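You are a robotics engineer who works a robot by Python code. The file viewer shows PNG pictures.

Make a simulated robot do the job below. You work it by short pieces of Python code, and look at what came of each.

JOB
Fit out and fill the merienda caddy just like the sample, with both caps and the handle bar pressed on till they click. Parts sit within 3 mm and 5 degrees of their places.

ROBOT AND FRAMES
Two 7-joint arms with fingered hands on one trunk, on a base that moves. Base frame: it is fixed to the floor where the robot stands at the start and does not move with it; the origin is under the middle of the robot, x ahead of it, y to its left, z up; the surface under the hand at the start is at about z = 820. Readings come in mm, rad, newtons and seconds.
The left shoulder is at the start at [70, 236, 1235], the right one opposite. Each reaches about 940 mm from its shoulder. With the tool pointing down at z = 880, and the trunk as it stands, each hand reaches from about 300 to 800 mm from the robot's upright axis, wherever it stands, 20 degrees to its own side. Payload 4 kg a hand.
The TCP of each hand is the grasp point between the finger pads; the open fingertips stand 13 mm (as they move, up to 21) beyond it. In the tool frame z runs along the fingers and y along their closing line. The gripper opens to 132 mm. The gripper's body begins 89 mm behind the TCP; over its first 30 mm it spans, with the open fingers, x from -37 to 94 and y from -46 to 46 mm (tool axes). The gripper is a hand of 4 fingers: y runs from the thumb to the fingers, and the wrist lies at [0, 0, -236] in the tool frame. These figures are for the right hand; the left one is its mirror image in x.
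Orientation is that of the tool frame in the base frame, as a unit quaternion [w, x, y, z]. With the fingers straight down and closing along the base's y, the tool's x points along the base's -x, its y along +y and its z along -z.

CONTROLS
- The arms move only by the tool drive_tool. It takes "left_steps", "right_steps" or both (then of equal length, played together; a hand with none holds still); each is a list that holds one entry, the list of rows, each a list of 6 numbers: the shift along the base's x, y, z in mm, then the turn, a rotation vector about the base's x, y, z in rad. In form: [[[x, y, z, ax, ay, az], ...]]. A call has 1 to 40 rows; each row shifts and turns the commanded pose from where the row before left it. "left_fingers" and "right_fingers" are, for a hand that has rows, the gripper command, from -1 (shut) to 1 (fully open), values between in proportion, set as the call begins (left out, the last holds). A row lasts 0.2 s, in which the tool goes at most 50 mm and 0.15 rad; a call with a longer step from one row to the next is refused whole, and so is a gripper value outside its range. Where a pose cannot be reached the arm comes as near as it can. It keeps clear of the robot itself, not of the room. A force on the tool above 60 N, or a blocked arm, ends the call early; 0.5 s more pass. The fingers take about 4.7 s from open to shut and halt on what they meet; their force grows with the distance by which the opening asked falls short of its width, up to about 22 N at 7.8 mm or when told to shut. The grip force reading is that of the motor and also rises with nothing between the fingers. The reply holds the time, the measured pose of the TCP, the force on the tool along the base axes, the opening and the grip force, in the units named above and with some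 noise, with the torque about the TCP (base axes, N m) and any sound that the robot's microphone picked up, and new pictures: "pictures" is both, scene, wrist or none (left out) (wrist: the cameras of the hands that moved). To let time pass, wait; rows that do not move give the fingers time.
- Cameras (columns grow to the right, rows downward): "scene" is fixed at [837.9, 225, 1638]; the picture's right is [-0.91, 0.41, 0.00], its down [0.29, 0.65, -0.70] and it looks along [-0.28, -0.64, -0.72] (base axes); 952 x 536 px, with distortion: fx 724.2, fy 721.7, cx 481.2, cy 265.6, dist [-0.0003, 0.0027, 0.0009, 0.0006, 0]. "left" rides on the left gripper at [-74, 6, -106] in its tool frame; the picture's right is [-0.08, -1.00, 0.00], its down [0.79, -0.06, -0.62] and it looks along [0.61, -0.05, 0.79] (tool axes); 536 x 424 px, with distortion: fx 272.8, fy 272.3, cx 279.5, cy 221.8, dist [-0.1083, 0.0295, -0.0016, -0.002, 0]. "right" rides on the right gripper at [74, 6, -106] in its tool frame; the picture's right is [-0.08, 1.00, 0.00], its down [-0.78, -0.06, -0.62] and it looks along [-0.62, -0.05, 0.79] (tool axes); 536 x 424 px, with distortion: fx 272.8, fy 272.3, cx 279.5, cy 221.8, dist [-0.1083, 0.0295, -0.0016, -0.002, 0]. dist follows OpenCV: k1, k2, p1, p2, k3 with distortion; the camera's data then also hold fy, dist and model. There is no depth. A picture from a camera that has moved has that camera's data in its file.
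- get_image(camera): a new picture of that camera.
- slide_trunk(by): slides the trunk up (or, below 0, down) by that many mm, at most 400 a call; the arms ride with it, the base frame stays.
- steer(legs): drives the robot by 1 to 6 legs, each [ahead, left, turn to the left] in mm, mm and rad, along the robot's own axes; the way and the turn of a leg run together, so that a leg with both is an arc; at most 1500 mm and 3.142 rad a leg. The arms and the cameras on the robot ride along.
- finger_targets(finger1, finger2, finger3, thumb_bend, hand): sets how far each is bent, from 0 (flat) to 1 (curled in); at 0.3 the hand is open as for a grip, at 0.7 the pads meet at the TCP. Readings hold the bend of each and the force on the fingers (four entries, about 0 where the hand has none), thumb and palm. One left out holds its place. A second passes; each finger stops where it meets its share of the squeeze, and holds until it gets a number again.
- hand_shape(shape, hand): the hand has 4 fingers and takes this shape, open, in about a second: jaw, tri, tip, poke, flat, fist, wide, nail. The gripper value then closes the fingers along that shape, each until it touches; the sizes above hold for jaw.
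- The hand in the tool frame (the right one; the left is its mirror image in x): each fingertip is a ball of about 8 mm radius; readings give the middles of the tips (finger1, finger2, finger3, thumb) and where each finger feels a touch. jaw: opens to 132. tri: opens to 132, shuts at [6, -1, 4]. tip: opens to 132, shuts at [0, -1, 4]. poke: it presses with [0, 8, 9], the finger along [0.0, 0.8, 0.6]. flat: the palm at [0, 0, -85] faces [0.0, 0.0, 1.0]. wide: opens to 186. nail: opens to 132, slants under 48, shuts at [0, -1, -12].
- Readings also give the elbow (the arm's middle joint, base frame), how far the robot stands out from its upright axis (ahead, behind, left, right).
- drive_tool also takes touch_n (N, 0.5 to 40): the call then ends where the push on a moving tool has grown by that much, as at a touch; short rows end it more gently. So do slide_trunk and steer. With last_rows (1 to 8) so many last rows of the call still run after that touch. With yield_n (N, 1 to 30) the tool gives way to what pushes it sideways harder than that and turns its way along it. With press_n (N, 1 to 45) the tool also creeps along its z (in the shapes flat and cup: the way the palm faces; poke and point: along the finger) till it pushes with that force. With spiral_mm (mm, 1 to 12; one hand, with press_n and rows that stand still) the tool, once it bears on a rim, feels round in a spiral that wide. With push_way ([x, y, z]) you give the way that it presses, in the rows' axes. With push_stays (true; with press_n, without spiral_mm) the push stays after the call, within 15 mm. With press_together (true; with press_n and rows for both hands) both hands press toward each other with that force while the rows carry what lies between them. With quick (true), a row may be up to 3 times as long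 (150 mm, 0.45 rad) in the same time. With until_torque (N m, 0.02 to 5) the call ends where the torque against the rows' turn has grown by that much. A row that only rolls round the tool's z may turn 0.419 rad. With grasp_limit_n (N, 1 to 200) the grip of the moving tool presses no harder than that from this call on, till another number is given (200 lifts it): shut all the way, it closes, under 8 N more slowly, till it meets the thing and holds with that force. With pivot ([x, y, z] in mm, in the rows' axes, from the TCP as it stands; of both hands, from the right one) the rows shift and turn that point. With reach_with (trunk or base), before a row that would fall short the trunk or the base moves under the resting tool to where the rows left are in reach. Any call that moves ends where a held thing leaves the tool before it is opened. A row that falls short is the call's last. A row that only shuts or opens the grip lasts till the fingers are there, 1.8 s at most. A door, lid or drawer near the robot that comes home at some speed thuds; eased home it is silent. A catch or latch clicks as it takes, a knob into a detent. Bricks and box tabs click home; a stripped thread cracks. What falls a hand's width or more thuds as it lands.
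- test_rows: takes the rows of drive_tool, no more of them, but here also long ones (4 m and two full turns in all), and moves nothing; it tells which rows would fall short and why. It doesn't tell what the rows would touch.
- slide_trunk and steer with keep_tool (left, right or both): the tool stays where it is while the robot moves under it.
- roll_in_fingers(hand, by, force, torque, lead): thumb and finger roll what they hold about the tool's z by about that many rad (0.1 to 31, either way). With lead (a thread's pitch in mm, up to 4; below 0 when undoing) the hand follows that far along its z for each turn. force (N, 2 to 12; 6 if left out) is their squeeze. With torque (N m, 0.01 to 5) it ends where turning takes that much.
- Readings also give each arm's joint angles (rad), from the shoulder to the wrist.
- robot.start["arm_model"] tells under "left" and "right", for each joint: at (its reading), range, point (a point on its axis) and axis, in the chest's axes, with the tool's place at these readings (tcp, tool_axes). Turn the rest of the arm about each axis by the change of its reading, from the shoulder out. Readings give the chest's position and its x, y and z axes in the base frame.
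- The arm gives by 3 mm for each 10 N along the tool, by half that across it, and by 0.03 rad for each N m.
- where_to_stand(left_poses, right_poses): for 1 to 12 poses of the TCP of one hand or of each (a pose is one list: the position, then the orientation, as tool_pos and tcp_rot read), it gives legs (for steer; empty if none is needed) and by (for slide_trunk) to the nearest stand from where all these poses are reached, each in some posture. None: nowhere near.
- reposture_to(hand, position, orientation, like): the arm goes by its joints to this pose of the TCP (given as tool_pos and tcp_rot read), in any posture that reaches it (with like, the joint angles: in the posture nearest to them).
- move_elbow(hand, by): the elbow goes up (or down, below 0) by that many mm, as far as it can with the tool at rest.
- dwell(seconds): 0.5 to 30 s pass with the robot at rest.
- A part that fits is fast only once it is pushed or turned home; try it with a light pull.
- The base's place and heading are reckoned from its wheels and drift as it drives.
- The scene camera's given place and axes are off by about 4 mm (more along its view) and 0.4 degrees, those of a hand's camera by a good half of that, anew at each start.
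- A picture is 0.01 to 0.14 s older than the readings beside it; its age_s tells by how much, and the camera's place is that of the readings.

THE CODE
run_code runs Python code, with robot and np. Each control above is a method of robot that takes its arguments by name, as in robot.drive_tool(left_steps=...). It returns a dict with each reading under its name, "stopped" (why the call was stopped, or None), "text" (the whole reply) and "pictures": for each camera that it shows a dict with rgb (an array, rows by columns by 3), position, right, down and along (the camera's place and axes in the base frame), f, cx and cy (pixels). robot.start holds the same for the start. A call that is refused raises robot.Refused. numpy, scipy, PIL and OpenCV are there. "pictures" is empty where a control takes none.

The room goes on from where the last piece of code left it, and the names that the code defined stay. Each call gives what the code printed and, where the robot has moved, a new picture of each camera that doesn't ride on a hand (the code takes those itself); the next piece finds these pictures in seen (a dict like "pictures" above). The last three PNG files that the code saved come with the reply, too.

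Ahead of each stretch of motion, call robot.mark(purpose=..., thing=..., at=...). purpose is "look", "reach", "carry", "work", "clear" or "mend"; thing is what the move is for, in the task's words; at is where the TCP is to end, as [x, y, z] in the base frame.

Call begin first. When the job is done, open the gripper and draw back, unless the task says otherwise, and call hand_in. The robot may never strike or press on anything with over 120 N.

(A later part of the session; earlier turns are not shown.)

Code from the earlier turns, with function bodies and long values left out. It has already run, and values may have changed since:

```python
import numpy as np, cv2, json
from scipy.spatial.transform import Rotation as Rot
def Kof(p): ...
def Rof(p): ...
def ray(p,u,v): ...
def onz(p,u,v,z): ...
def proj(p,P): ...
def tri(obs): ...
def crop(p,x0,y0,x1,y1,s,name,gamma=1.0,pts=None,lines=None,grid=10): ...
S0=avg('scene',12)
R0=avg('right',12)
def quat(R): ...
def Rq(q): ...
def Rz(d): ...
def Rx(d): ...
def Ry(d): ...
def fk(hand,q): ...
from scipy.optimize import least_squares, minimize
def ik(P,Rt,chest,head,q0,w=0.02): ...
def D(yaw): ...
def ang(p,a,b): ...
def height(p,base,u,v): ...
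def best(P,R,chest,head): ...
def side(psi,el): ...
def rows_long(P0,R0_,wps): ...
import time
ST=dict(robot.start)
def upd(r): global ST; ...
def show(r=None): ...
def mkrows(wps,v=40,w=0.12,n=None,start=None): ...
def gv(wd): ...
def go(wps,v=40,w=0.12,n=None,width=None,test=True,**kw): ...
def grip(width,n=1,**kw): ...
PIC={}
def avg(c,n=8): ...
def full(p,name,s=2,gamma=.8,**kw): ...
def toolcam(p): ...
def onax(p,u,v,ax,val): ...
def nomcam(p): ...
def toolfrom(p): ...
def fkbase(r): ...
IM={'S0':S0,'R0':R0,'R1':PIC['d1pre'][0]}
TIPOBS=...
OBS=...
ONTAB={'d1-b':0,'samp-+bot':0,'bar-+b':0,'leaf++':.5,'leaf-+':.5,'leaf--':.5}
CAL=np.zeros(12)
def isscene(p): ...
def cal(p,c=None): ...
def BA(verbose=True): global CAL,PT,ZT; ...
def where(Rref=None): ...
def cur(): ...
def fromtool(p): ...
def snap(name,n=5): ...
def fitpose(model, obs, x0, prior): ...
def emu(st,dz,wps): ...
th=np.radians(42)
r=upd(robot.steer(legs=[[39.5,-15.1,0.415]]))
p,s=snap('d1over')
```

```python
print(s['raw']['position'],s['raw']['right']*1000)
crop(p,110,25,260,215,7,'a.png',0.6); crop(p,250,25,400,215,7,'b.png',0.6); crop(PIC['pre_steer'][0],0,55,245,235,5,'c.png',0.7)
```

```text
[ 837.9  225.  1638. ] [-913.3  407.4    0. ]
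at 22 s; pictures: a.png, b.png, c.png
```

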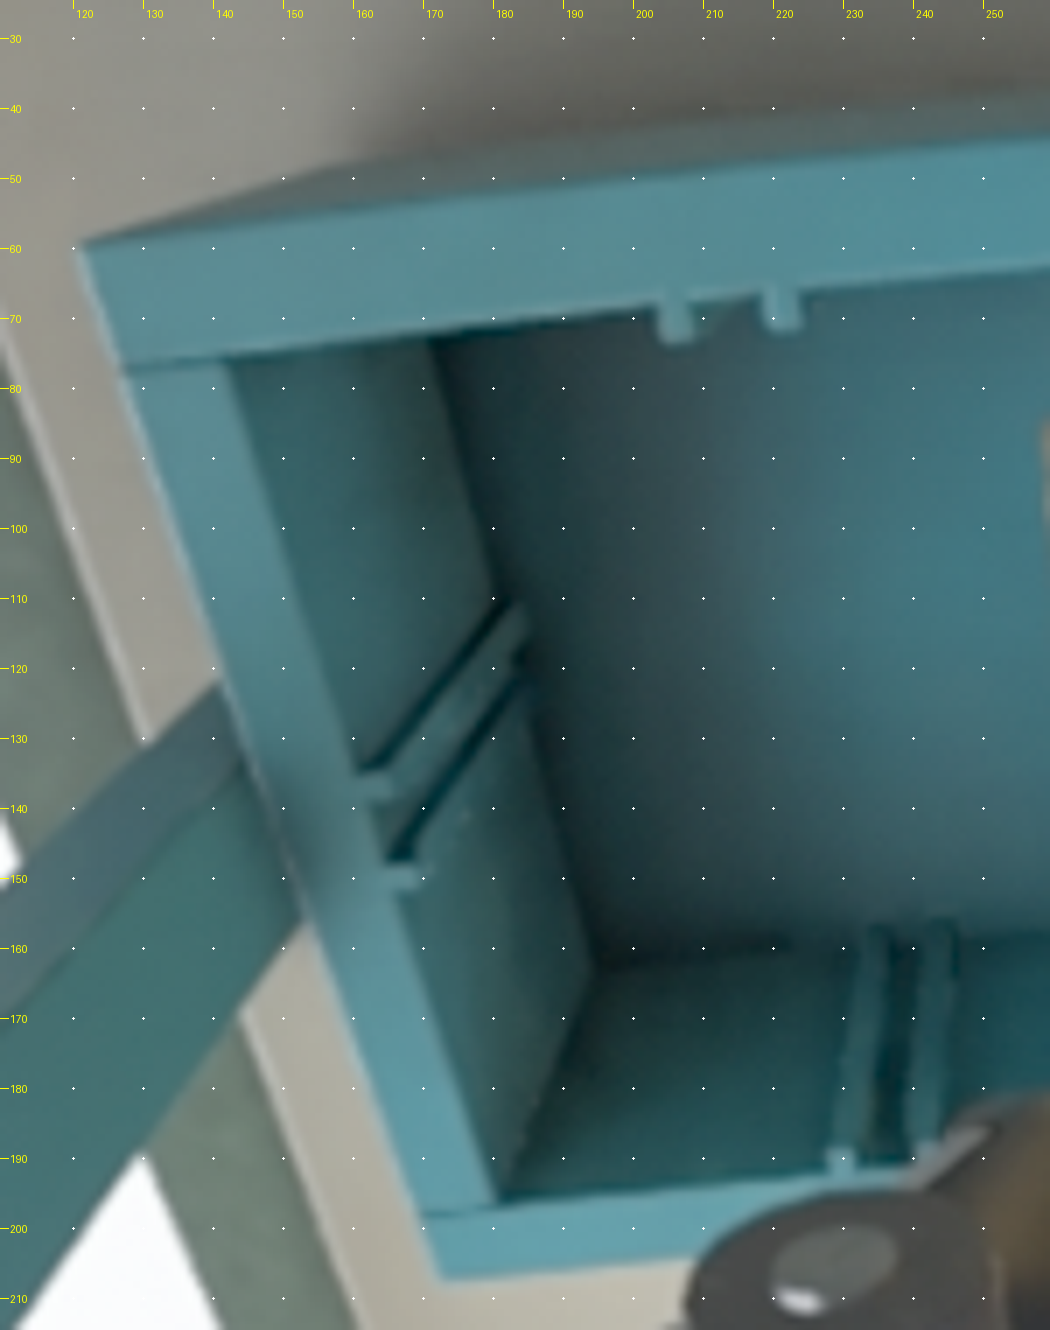

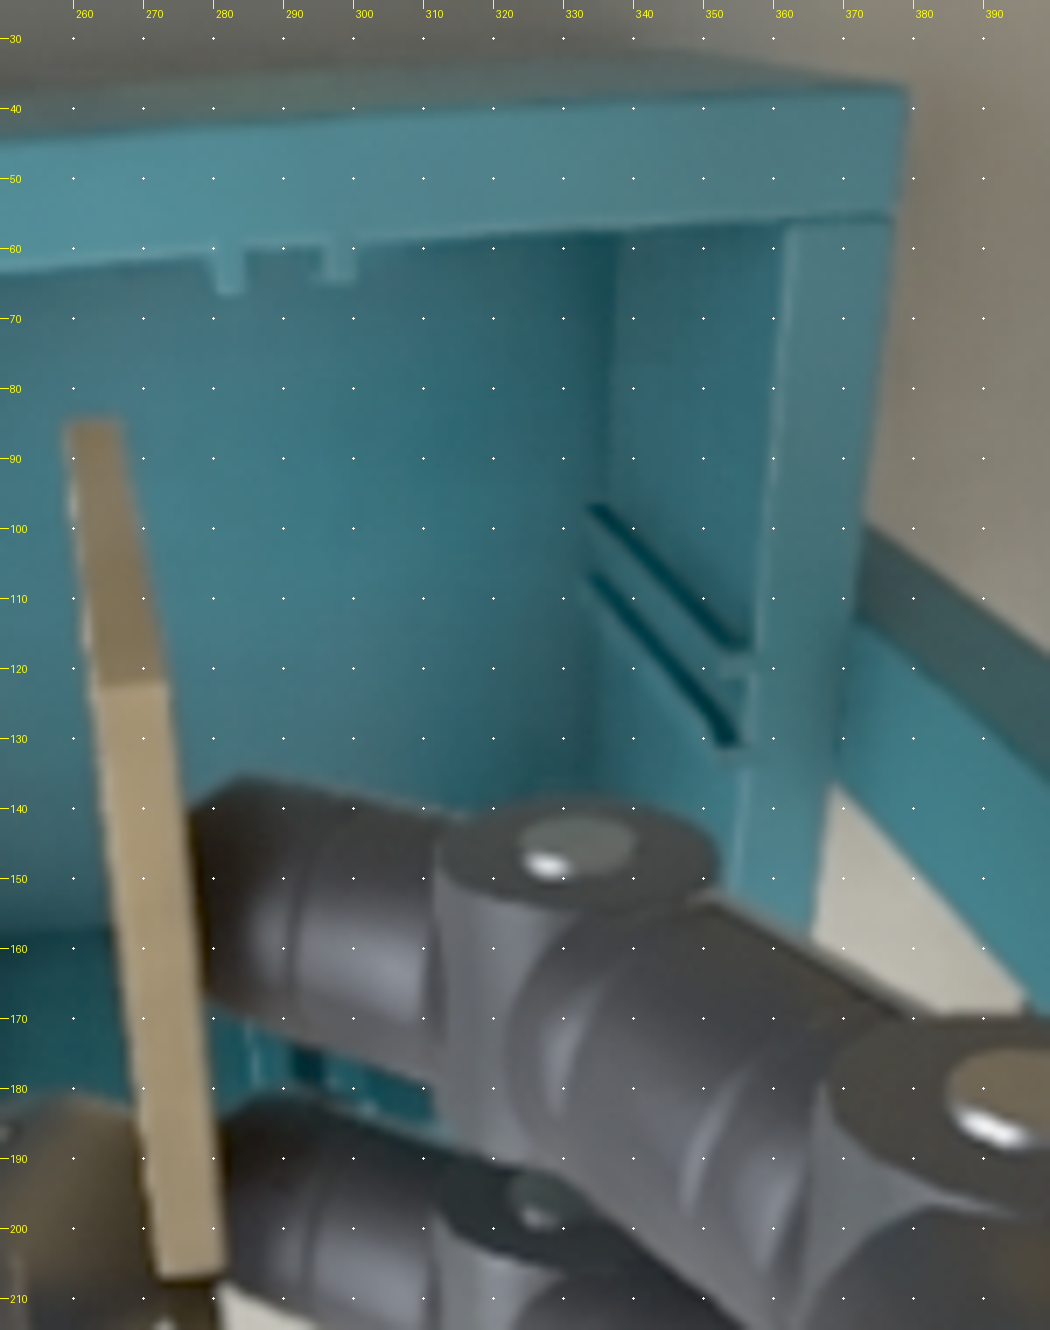

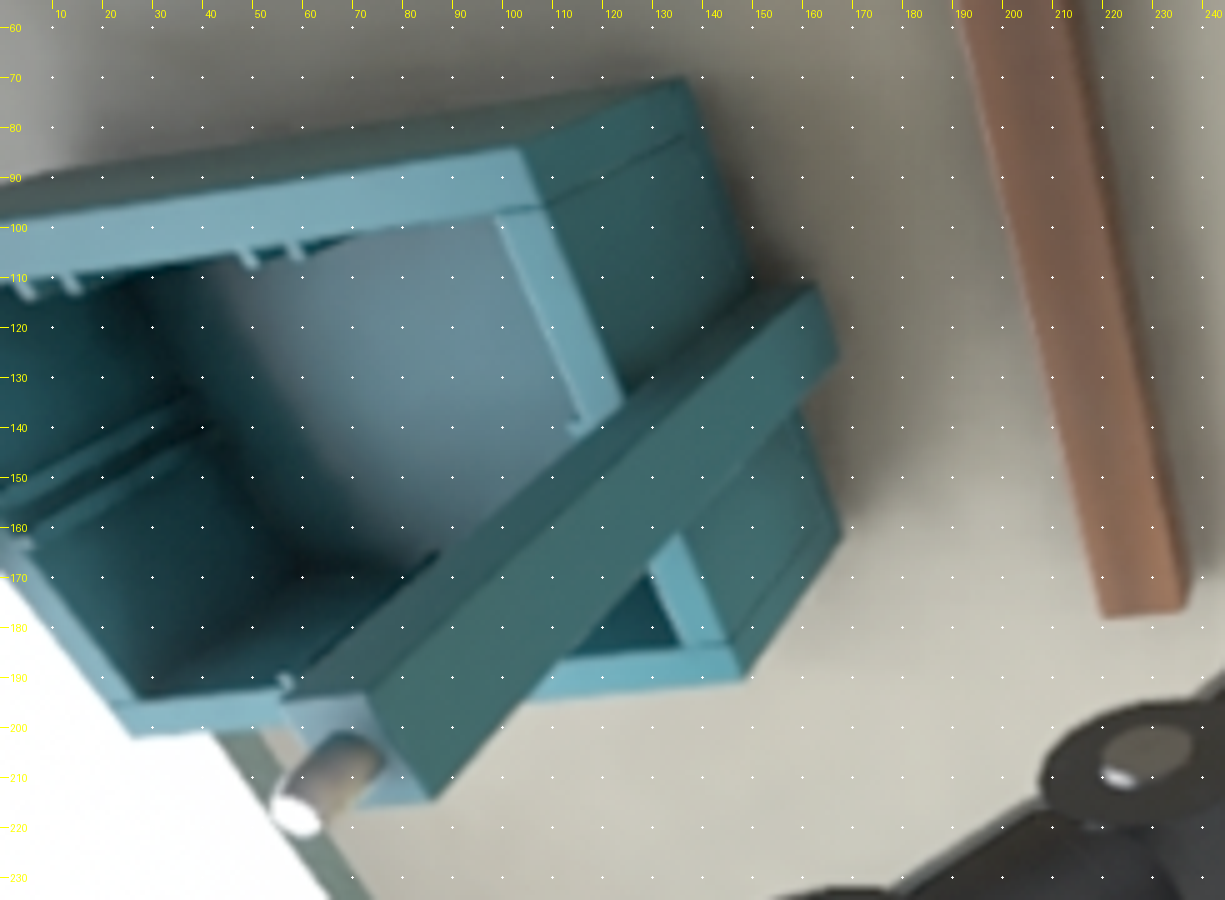

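```python
crop(p,15,215,95,290,10,'a.png',0.7); crop(p,435,175,515,265,10,'b.png',0.7); crop(S0,190,325,395,490,6,'c.png',0.6)
```

```text
at 22 s; pictures: a.png, b.png, c.png
```

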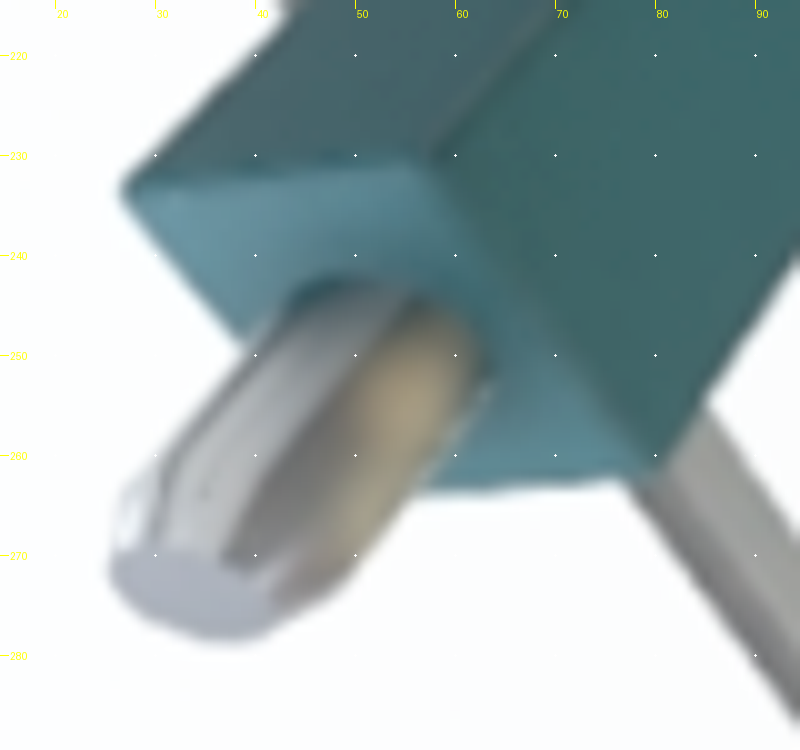

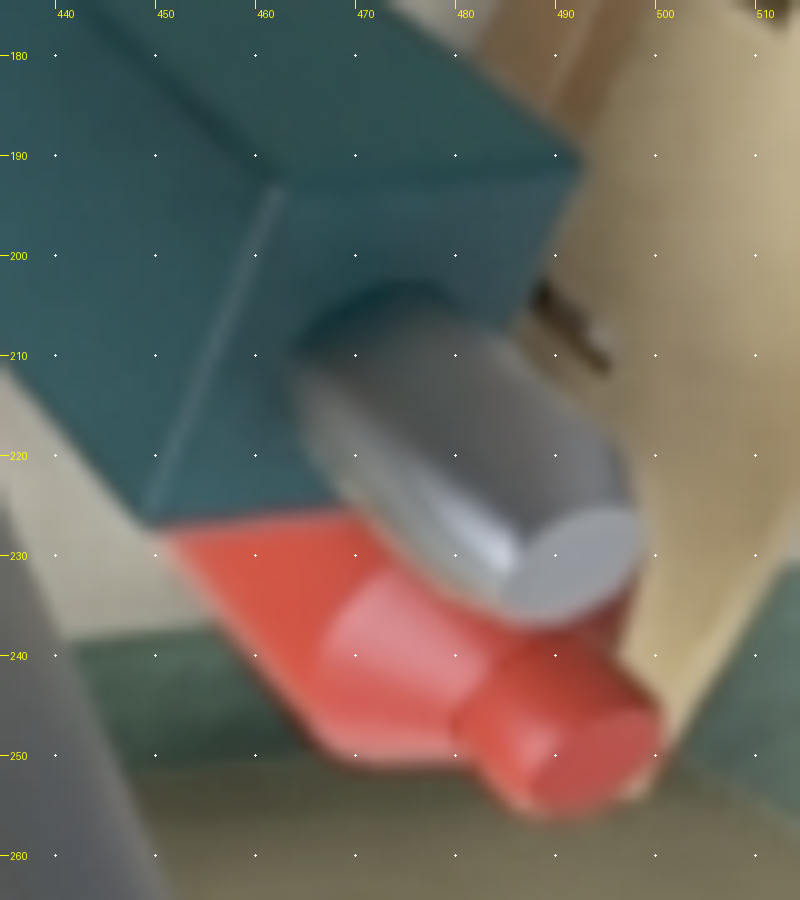

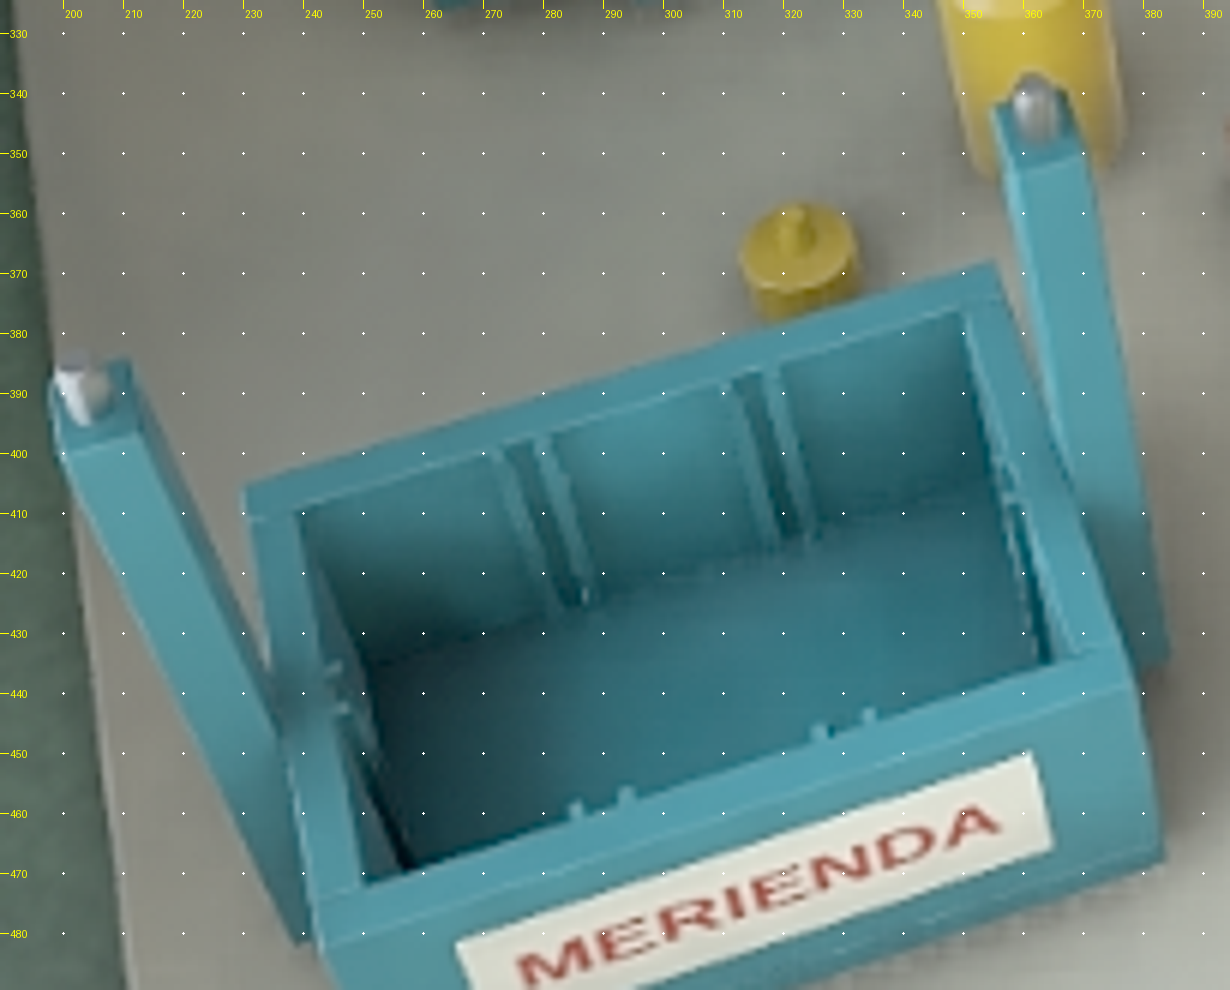

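```python
IM['R3']=PIC['pre_steer'][0]; IM['R4']=PIC['d1over'][0]
OLD={'S0','R0','R1','R2','R3'}
OBS['rbottop'].append(('R4',494,250.5)); OBS['bar-+b'].append(('R3',237.3,171.5))
OBS['bar++top']=[('R3',220,178.3),('S0',438.3,459.5)]; OBS['bar-+top']=[('R3',236.7,176.3),('S0',455,454)]
CN='cx cy yaw A B H W G r rd rh F PW PY PH PG'.split()
CP=np.array([828,-294,-3.3,77.5,53.5,70,10,23.5,4.6,3.5,1,7,14,10,178,12.])
def cadpt(c,zt,k):
    cx,cy,yaw,A,B,H,W,G,r,rd,rh,F,PW,PY,PH,PG=c; t=k[0]
    if t=='to': v=[k[1]*A,k[2]*B,H]
    if t=='ti': v=[k[1]*(A-W),k[2]*(B-W),H]
    if t=='bo': v=[k[1]*A,k[2]*B,0]
    if t=='fi': v=[k[1]*(A-W),k[2]*(B-W),F]
    if t=='ry': v=[k[2]*G+k[3]*r,k[1]*(B-W-rd),H-rh]
    if t=='rx': v=[k[1]*(A-W-rd),k[2]*r,H-rh]
    if t=='pt': v=[k[1]*(A+k[2]*PW),k[3]*PY,PH]
    if t=='pb': v=[k[1]*(A+k[2]*PW),k[3]*PY,0]
    if t=='pg': v=[k[1]*(A+PW/2),0,PH+PG]
    a=np.radians(yaw); return np.array([cx+v[0]*np.cos(a)-v[1]*np.sin(a),cy+v[0]*np.sin(a)+v[1]*np.cos(a),zt+v[2]])
COBS={'R4':{('to',1,-1):(120.5,58.7),('to',-1,-1):(379.5,36.5),('to',1,1):(172.3,207.5),('ti',1,-1):(141,75.5),('ti',-1,-1):(362,56.5),('ti',1,1):(180.5,196.3),('bo',1,-1):(157,48),('bo',-1,-1):(347,31.5),('fi',1,1):(194.3,163),
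('ry',-1,1,1):(206.3,73.8),('ry',-1,1,-1):(221.7,72),('ry',-1,-1,1):(282.3,66.7),('ry',-1,-1,-1):(298,65.3),('ry',1,1,1):(229.7,188.2),('ry',1,1,-1):(242,187.3),('rx',1,-1):(165.5,136.7),('rx',1,1):(169.5,149.5),('rx',-1,-1):(352.3,119.5),('rx',-1,1):(351.5,133),
('pt',1,1,-1):(26.3,233.3),('pt',1,0,-1):(56.5,230.3),('pt',1,0,1):(81,262),('pg',1):(34,274),('pt',-1,1,-1):(493,190.3),('pt',-1,0,-1):(462,192.7),('pt',-1,0,1):(448.8,227.3),('pg',-1):(491.5,231)},
'R3':{('to',-1,-1):(103,84),('to',-1,1):(148.5,190.5),('to',1,1):(25.7,202.3),('bo',-1,-1):(136.5,69.5),('bo',-1,1):(168.3,161.5),('ti',-1,-1):(98.5,97.5),('ti',-1,1):(136.5,183.5),('ti',1,1):(27.3,194.5),('pb',-1,1,-1):(163,111),('pb',-1,1,1):(167.5,126),('pt',-1,1,-1):(72.3,193),('pt',-1,1,1):(87,214.5),('pt',-1,0,-1):(55,194.3),('pg',-1):(58.7,217.3),('ry',-1,-1,1):(50.3,108),('ry',-1,-1,-1):(59.5,106.5)},
'S0':{('to',-1,-1):(355.3,368),('to',1,-1):(229.7,405.3),('to',1,1):(242.5,482),('to',-1,1):(378.3,438),('ti',-1,-1):(350,376),('ti',1,-1):(239,409.5),('ti',1,1):(250.3,472),('ti',-1,1):(365.3,435),('bo',1,1):(257,511),('bo',-1,1):(384,467.5),('ry',1,1,1):(285.3,458),('ry',1,1,-1):(293.8,455.5),('ry',1,-1,1):(325.8,445),('ry',1,-1,-1):(334,442.3),('pt',1,0,-1):(211,384.3),('pt',1,0,1):(212.7,396.5),('pt',1,1,1):(199.3,400.5),('pb',1,1,1):(239,482.3),('pg',1):(202,384.3),('pt',-1,0,-1):(354.3,342),('pt',-1,0,1):(357.5,353),('pt',-1,1,1):(370,349.5),('pb',-1,1,1):(384.5,434.3),('pg',-1):(361.3,338.5)},
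'R0':{('to',-1,-1):(364.5,276.5),('to',1,-1):(352,323)}}
OBS.pop('cad--top');OBS.pop('cad+-top')
SH=np.array([-5,-10,-.8]); CEN=np.array([700,-300,0.])
def shifted(q,sh):
    q=dict(q); M=Rz(sh[2]); q['position']=CEN+M@(q['position']-CEN)+[sh[0],sh[1],0]
    for k in ('right','down','along'): q[k]=M@q[k]
    return q
def jig(q,j):
    q=dict(q); M=Rot.from_rotvec(j[3:]/1000).as_matrix(); q['position']=q['P']+j[:3]+M@(q['position']-q['P'])
    for k in ('right','down','along'): q[k]=M@q[k]
    q['P']=q['P']+j[:3]; q['R']=M@q['R']
    return q
JIG={}
def camof(i,c=None,sh=None,j=None):
    q=cal(IM[i],c)
    if i[0]=='R': q=jig(q,JIG.get(i,np.zeros(6)) if j is None else j)
    if i in OLD or i[0]=='S': q=shifted(q,SH if sh is None else sh)
    return q
def BA(verbose=True):
    global CAL,PT,ZT,SH,CP
    names=list(OBS); X0=np.array([tri([(camof(i),u,v) for i,u,v in OBS[n]])[0] for n in names])
    nc=nomcam(R0); hs=[i for i in IM if i[0]=='R']; nj=6*len(hs)
    trays=[(np.array(C),r_,Rof(nc)@ray(nc,*uv)) for C,r_,uvs in TIPOBS for uv in uvs]
    def f(x,det=False):
        c=x[:12]; zt=x[12]; sh=x[13:16]; cp=x[16:32]; J=x[32:32+nj].reshape(-1,6); X=x[32+nj:].reshape(-1,3); res=[]; dd={}
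        for i in IM:
            L=[(n,X[j],(u,v)) for j,n in enumerate(names) for (ii,u,v) in OBS[n] if ii==i]+[(k,cadpt(cp,zt,k),uv) for k,uv in COBS.get(i,{}).items()]
            if not L: continue
            e=proj(camof(i,c,sh,J[hs.index(i)] if i in hs else None),[a[1] for a in L])-np.array([a[2] for a in L]); res.append(e.ravel()/.4)
            dd[i]=(np.sqrt((e**2).mean()).round(2),[(a[0],ee) for a,ee in zip(L,e) if abs(ee).max()>1])
        q=cal(nc,c); Rr=Rof(q).T; t=[(np.linalg.norm(np.cross(Rr@d,C-q['position']))-r_)/.4 for C,r_,d in trays]
        res+=[t,c/np.array([4,4,8,7,7,7,2.5,2.5,4,5,5,5]),[(X[names.index(n)][2]-zt-h)/.5 for n,h in ONTAB.items()],(J/[.6,.6,.6,2,2,2]).ravel()]
        return (dd,t) if det else np.concatenate(res)
    o=least_squares(f,np.r_[CAL,ZT,SH,CP,np.concatenate([JIG.get(i,np.zeros(6)) for i in hs]),X0.ravel()],loss='soft_l1',f_scale=1.5,max_nfev=25,x_scale='jac')
    x=o.x; CAL=x[:12]; ZT=x[12]; SH=x[13:16]; CP=x[16:32]; JIG.update(zip(hs,x[32:32+nj].reshape(-1,6))); PT=dict(zip(names,x[32+nj:].reshape(-1,3))); dd,t=f(x,True)
    print('CAL',CAL,'ZT',ZT,'SH',SH.round(2).tolist(),'tip rms',np.std(t)*.4); print(dict(zip(CN,CP.round(2).tolist())))
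    for i in dd: print(i,JIG.get(i),dd[i])
    if verbose: print({n:PT[n].round(1).tolist() for n in names})
t=time.time(); BA(); print(time.time()-t)
```

```text
CAL [ 7.2  1.1  2.8 -6.7 -1.6  2.4  0.3  1.8 -2.8  5.4 -0.9 -1.2] ZT 832.4055179010361 SH [-3.21, -6.09, -0.45] tip rms 0.21055593090545105
{'cx': 827.2, 'cy': -291.57, 'yaw': -3.15, 'A': 77.04, 'B': 53.75, 'H': 69.25, 'W': 9.88, 'G': 23.02, 'r': 4.74, 'rd': 3.14, 'rh': -0.57, 'F': 9.99, 'PW': 13.48, 'PY': 8.6, 'PH': 172.95, 'PG': 13.53}
S0 None (np.float64(0.43), [('leaf-+', array([ 0. , -1.1])), (('ti', -1, 1), array([ 2.6, -1.2]))])
R0 [ 0.   0.2 -0.2 -0.5 -0.  -1.4] (np.float64(0.33), [])
R1 [-0.2  0.2 -0.3 -0.2  0.7  1.8] (np.float64(0.17), [])
R2 [-0.1 -0.1  0.3  0.7 -0.5  0. ] (np.float64(0.17), [])
R3 [ 0.4 -0.4  0.3 -0.   2.9 -0.9] (np.float64(0.32), [])
R4 [-0.  -0.  -0.1  0.5  0.1 -0. ] (np.float64(0.43), [(('bo', 1, -1), array([-1.4,  0.5])), (('pt', 1, 0, -1), array([1.5, 0.2]))])
{'leaf++': [656.4, -533.0, 832.5], 'leaf-+': [428.9, -516.3, 832.5], 'leaf--': [418.5, -660.4, 832.9], 'ybottop': [717.7, -424.2, 915.9], 'samp-+bot': [731.3, -512.3, 832.8], 'samp-+top': [731.2, -509.4, 903.0], 'samp--top': [720.8, -664.3, 900.4], 'bar+-top': [679.8, -398.4, 848.3], 'bar--top': [659.1, -397.5, 848.7], 'redcaptip': [674.1, -509.1, 853.1], 'd1+t': [471.1, -125.1, 888.9], 'd1-t': [465.3, -209.7, 888.2], 'd1-b': [464.9, -211.6, 832.4], 'd1s-': [468.1, -171.3, 888.6], 'd1s+': [468.5, -163.6, 888.6], 'd2-t': [515.4, -213.3, 888.6], 'd2+t': [521.1, -128.5, 889.0], 'd2s-': [517.9, -174.9, 889.3], 'd2s+': [518.3, -167.4, 889.1], 'd3-t': [563.7, -240.9, 888.4], 'd3+t': [573.0, -108.2, 889.5], 'tab-': [566.9, -187.6, 905.4], 'tab+': [568.4, -161.8, 905.7], 'tab+b': [568.9, -157.6, 888.5], 'rbottop': [613.3, -149.4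, 916.5], 'bar-+b': [670.3, -206.2, 832.2], 'bar++top': [690.8, -208.5, 848.3], 'bar-+top': [669.5, -207.6, 847.5]}
10.602264881134033
at 22 s; pictures: none, as the robot has not moved
```

```python
def C2W(v): return np.array([CP[0],CP[1],ZT])+Rz(CP[2])@np.array(v,float)
def W2C(v): return Rz(CP[2]).T@(np.array(v,float)-[CP[0],CP[1],ZT])
def snap(name,n=5):
    p=avg('right',n); s=avg('scene',n); p['st']=ST; s['st']=ST; p=fromtool(p); PIC[name]=(p,s); return cal(p),shifted(cal(s),SH)
def getp(name): p,s=PIC[name]; return cal(p),shifted(cal(s),SH)
CK=[(t,a,b) for t in ('to','ti') for a in (1,-1) for b in (1,-1)]+[('ry',a,b,c) for a in (1,-1) for b in (1,-1) for c in (1,-1)]+[('rx',a,b) for a in (1,-1) for b in (1,-1)]+[('pg',1),('pg',-1)]
def cadpts(): return [cadpt(CP,ZT,k) for k in CK]
p,s=getp('d1over'); P,R=p['P'],p['R']
SD={k:np.array(v,float) for k,v in {'nb':[42.7,0,57],'nt':[42.5,0,0],'ns':[3.75,0,0],'fs':[-3.75,0,0],'ft':[-42.5,0,0],'fb':[-42.7,0,57]}.items()}
o=[(p,P,R,n,u,v,.5) for n,u,v in [('nb',262.7,84.3),('nt',268.3,122.2),('ns',276.8,206.6),('fs',278.7,219.3),('ft',284,272)]]+[(s,P,R,'fb',314,445,1.),(s,P,R,'nt',291.7,359.5,1.5)]
ht,hR=fitpose(SD,o,np.array([0,-1,-6.5,0,0,0.]),np.array([2,1,2,10,1,3.]))
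def toolfor(objP,objR,local=(0,0,0)):
    R=objR@hR.T; return np.array(objP)-R@(ht+hR@np.array(local,float)),R
Pt,Rt=toolfor(C2W([-CP[7],0,CP[5]+6]),D(90+CP[2]),(0,0,57)); print(Pt,quat(Rt))
go([(Pt+[1,0,12],Rt),(Pt,Rt)],v=12)
where(Rt)
p,s=snap('d1near'); crop(p,180,20,400,290,4,'a.png',0.6,pts=cadpts()); crop(s,270,340,390,470,8,'b.png',0.6,pts=cadpts())
```

```text
pose [-0.37, 0.0, -8.12, 4.49, 1.87, -0.05] res [ 0.2  1.5 -0.1  0.1  0.6 -0.4 -0.6 -0.4 -0.2 -0.6 -0.4 -1.2 -1.8 -3. ]
[ 803.6 -290.4  956.6] [np.float64(-0.01510580910811175), np.float64(-0.686442534354691), np.float64(0.7259460593057877), np.float64(0.039633073793183336)]
t 23.9 stop: None | P [803.4, -292.0, 958.6] q [-0.016, -0.687, 0.725, 0.043] F [-0.6, -0.1, 0.3] T [-0.02, -0.02, 0.03] w 1.2 g 15.8
   tips [[23.2, 7.4, 5.9], [-0.1, 6.5, 5.4], [-23.1, 6.9, 5.7], [1.1, -10.1, 3.0]] ff [4.4, 5.2, 4.4, 0.1, 14.3, 0.0] q [-0.532, 1.78, 0.072, 1.243, -1.229, 0.391, -1.023] chest [80.1, -1.4, 1315.1]
   extra {'right_touch': [[23.3, 0.7, 4.6], [-0.8, 0.4, 4.1], [-22.9, 1.4, 4.9], [-0.6, -3.1, 2.9]], "right joints allow a turn about the tool's z of": [4.014, -3.316]}
world TCP [ 803.4 -292.   958.6] [0.22, 0.34, 0.12]
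at 24 s; pictures: scene, a.png, b.png
```

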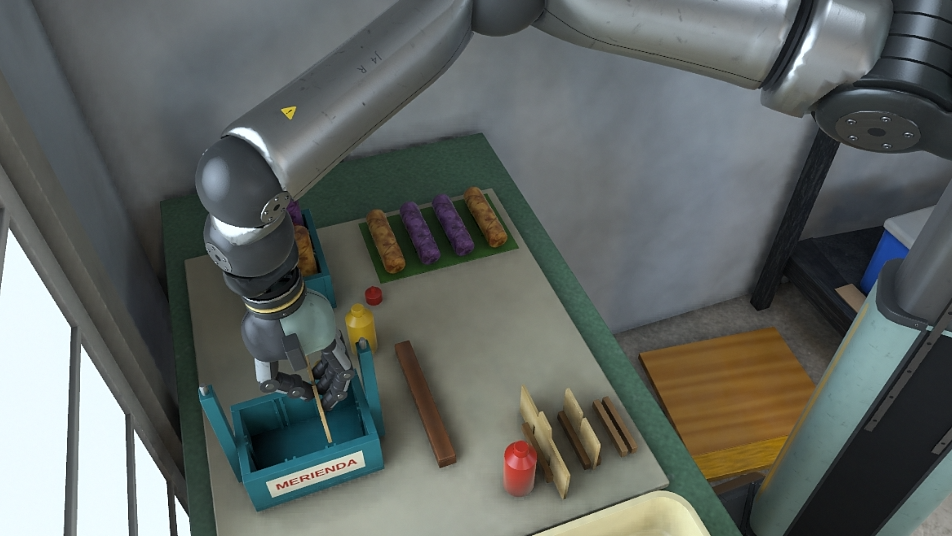

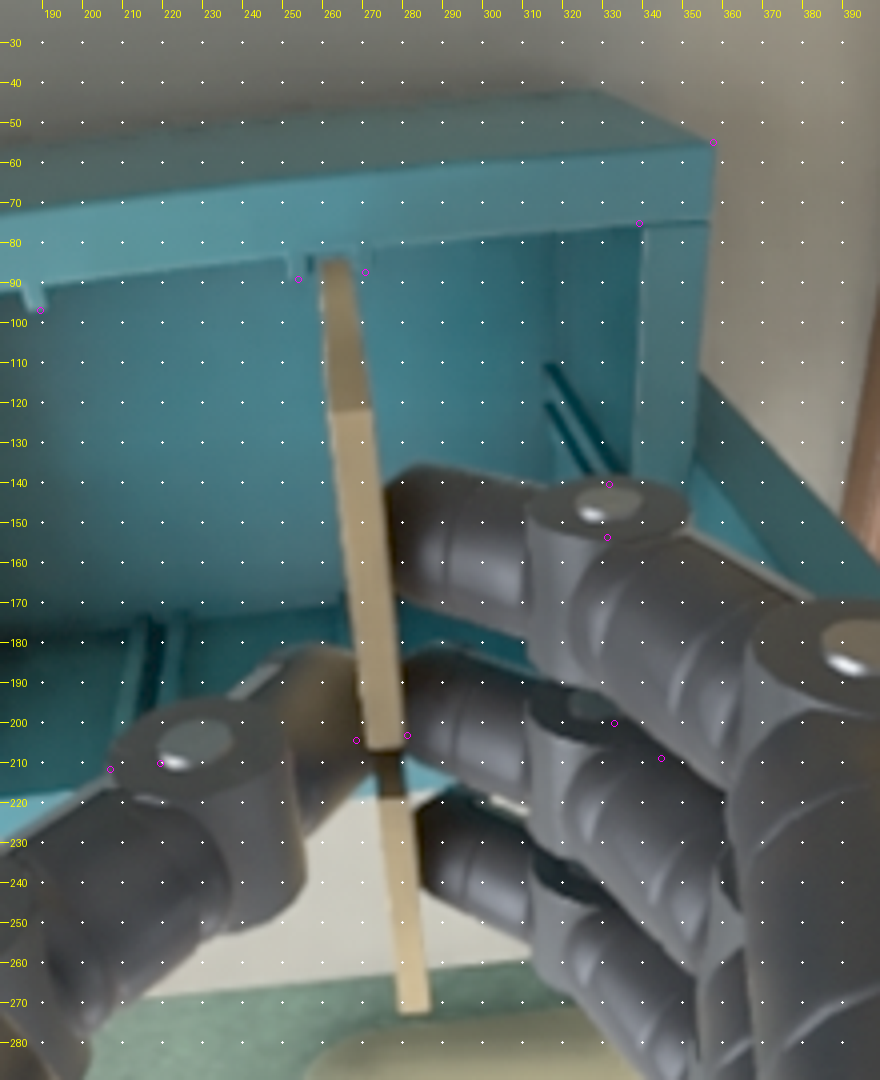

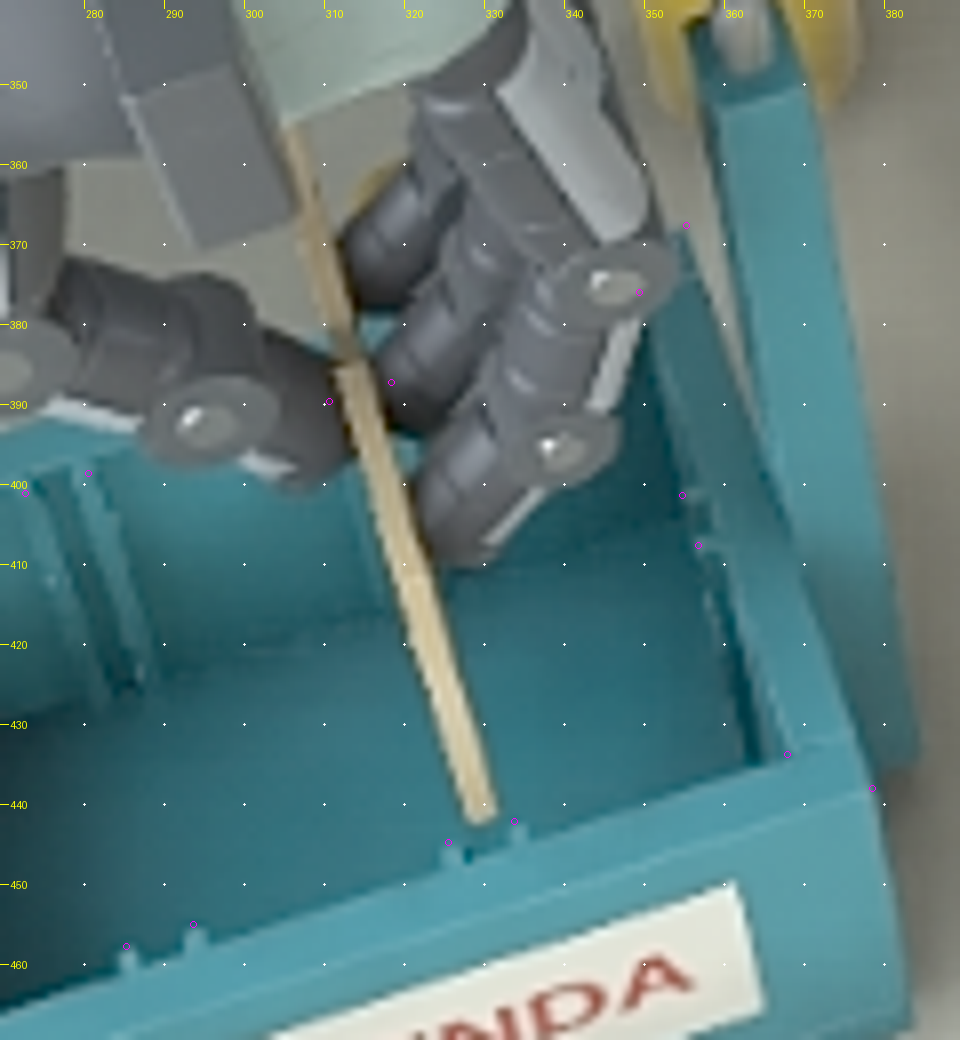

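```python
def rel(rows,**kw):
    rows=[list(map(float,r))+[0.]*(6-len(r)) for r in rows]
    if 'width' in kw: kw['right_fingers']=gv(kw.pop('width'))
    r=upd(robot.drive_tool(right_steps=[rows],**kw)); show(r); return r
rel([[0.7,1.5,-2,-0.003,-0.004,0],[0,0,-2],[0,0,-2],[0,0,-2],[0,0,-3],[0,0,-3]],touch_n=3)
where(Rt)
p,s=snap('d1in'); crop(p,180,20,400,290,4,'a.png',0.6,pts=cadpts()); crop(s,270,340,390,470,8,'b.png',0.6,pts=cadpts())
```

```text
t 25.7 stop: stopped in row 6 (right hand): the force on the tool changed by as much as was asked; the commanded pose now lies on the row's line, as far along as the tool got | P [803.9, -289.8, 949.9] q [-0.015, -0.687, 0.725, 0.039] F [-0.4, 1.0, 0.5] T [0.04, -0.02, 0.0] w 1.1 g 16.2
   tips [[23.2, 7.4, 5.9], [-0.1, 6.5, 5.4], [-23.3, 5.5, 5.2], [1.1, -10.1, 3.0]] ff [4.4, 5.1, 4.8, 0.0, 14.7, 0.1] q [-0.562, 1.78, 0.079, 1.25, -1.199, 0.387, -1.007] chest [80.3, -1.1, 1315.1]
   extra {'right_touch': [[22.7, 0.9, 4.5], [-0.4, 0.8, 4.2], [-23.0, 1.6, 4.7], [0.1, -3.3, 2.5]], "right joints allow a turn about the tool's z of": [4.014, -3.316], 'stopped in row 6 (right hand)': "the force on the tool changed by as much as was asked; the commanded pose now lies on the row's line, as far along as the tool got"}
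world TCP [ 803.9 -289.8  949.9] [-0.04, -0.06, 0.12]
at 26 s; pictures: scene, a.png, b.png
```

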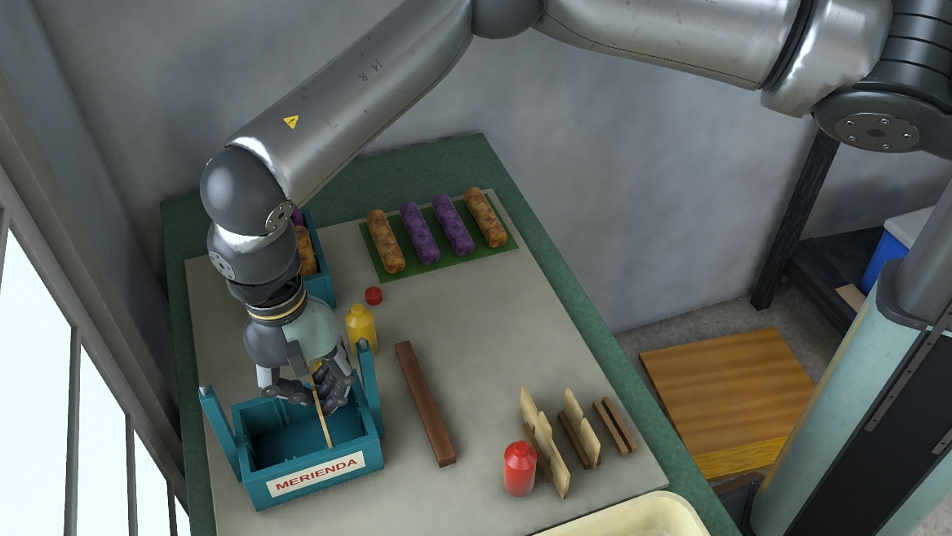

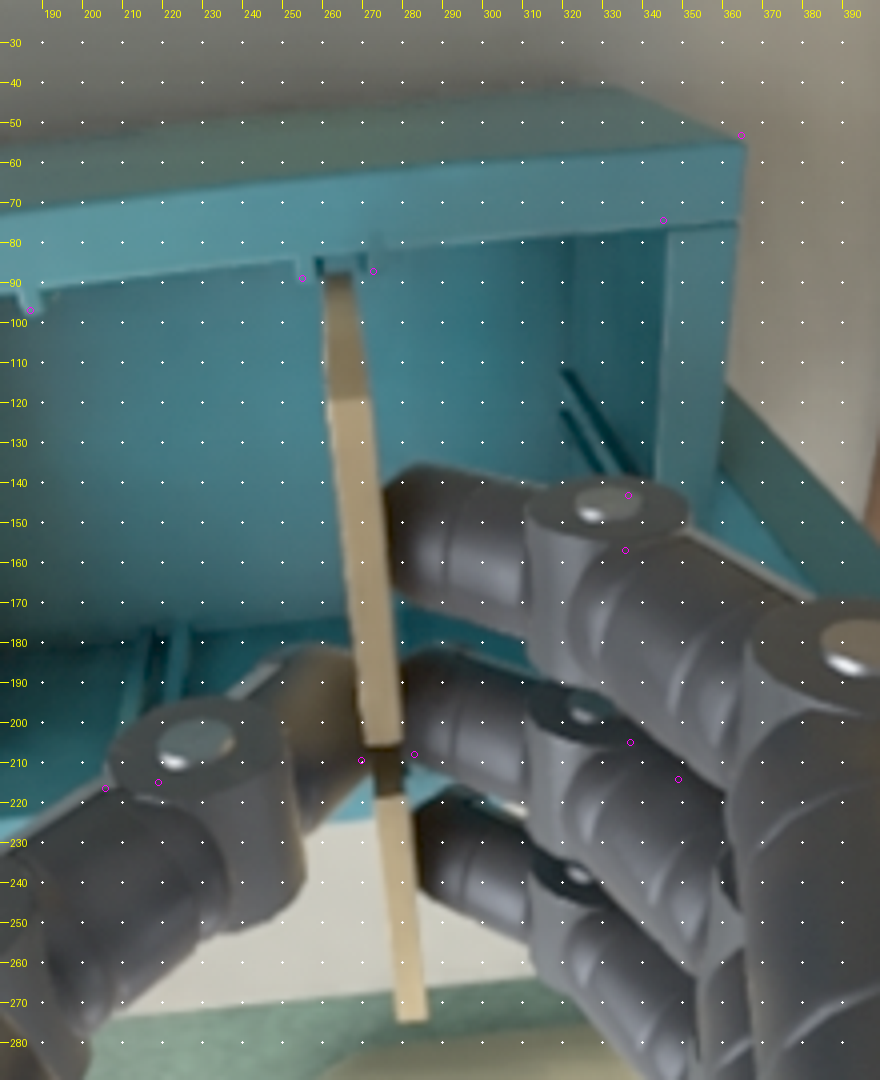

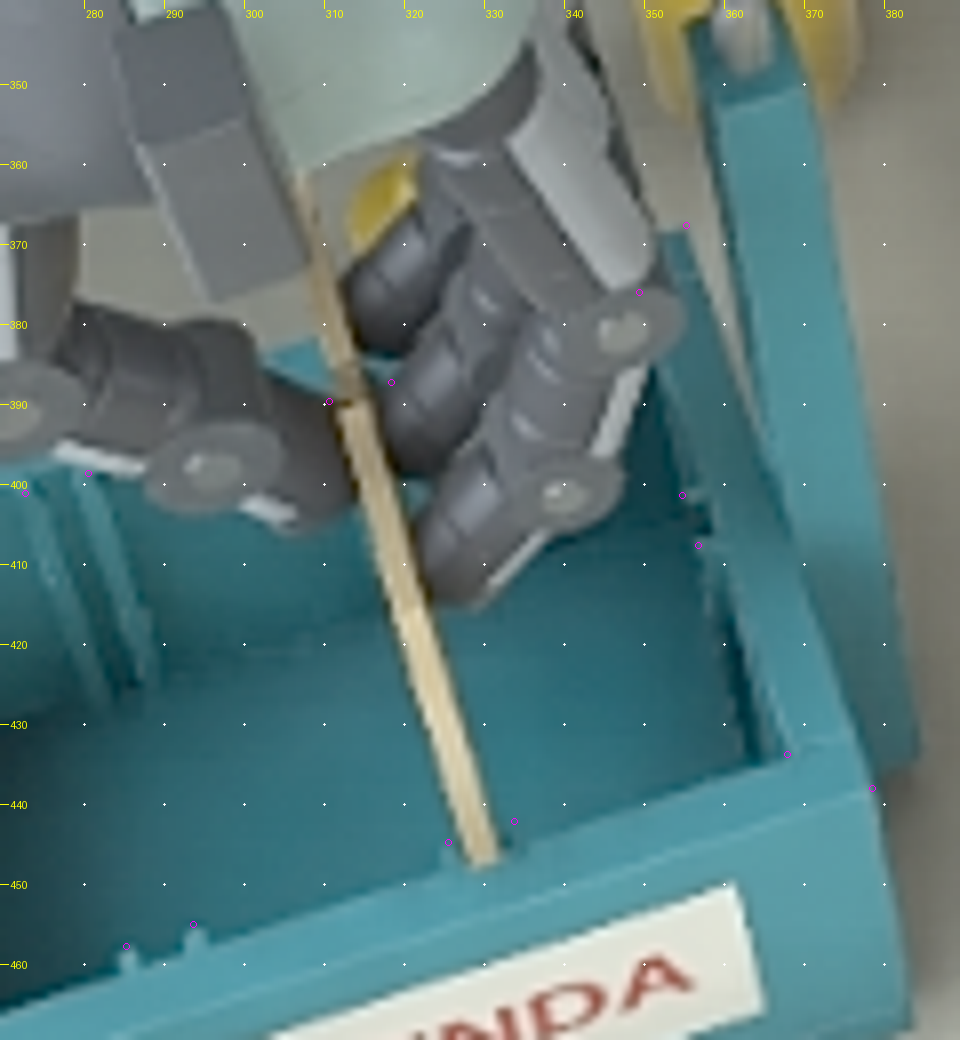

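```python
P,R=p['P'],p['R']
o=[(p,P,R,n,u,v,.5) for n,u,v in [('nb',264,87.5),('nt',267.3,119),('ns',275.7,205.5),('fs',277.7,218.5),('ft',283,274.7)]]+[(s,P,R,'fb',330.2,447.7,1.)]
ht,hR=fitpose(SD,o,np.array([0,-1,-7.5,4,0,0.]),np.array([2,1,2,10,3,3.]))
print([W2C(P+R@(ht+hR@SD[k])) for k in ('nb','fb','nt','ft')])
rel([[0,-1.7,0.3],[0,0,0],[0,0,-2],[0,0.4,-2,-0.008,0,0],[0,0.4,-3,-0.008,0,0],[0,0.4,-3,-0.008,0,0],[0,0,-3]],touch_n=3)
p,s=snap('d1in2'); crop(p,180,20,400,290,4,'a.png',0.6,pts=cadpts()); crop(s,270,340,390,470,8,'b.png',0.6,pts=cadpts())
```

```text
pose [0.43, -0.42, -8.67, 3.78, -0.75, 0.18] res [-0.   0.7 -0.  -0.1  0.7  0.  -0.7  0.5 -0.2 -1.  -0.1 -1.7]
[array([-23. , -40.3,  67.2]), array([-22.7,  45. ,  71.1]), array([-22.4, -42.7, 124.2]), array([-22.1,  42.2, 128. ])]
t 27.1 stop: stopped in row 5 (right hand): the force on the tool changed by as much as was asked; the commanded pose now lies on the row's line, as far along as the tool got | P [803.7, -290.6, 948.7] q [-0.014, -0.687, 0.725, 0.039] F [-0.2, 0.2, 2.2] T [0.05, 0.02, 0.03] w 1.2 g 15.7
   tips [[23.2, 7.4, 5.9], [-0.7, 5.7, 3.5], [-23.3, 5.9, 4.6], [1.1, -10.1, 3.0]] ff [4.6, 4.8, 5.3, 0.0, 14.9, 0.0] q [-0.578, 1.785, 0.082, 1.243, -1.187, 0.396, -1.007] chest [80.0, -1.0, 1315.1]
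   extra {'right_touch': [[23.0, 1.3, 3.9], [0.0, 1.4, 4.4], [-23.5, 1.0, 4.3], [-0.9, -3.0, 3.2]], "right joints allow a turn about the tool's z of": [4.014, -3.316], 'stopped in row 5 (right hand)': "the force on the tool changed by as much as was asked; the commanded pose now lies on the row's line, as far along as the tool got"}
at 27 s; pictures: scene, a.png, b.png
```

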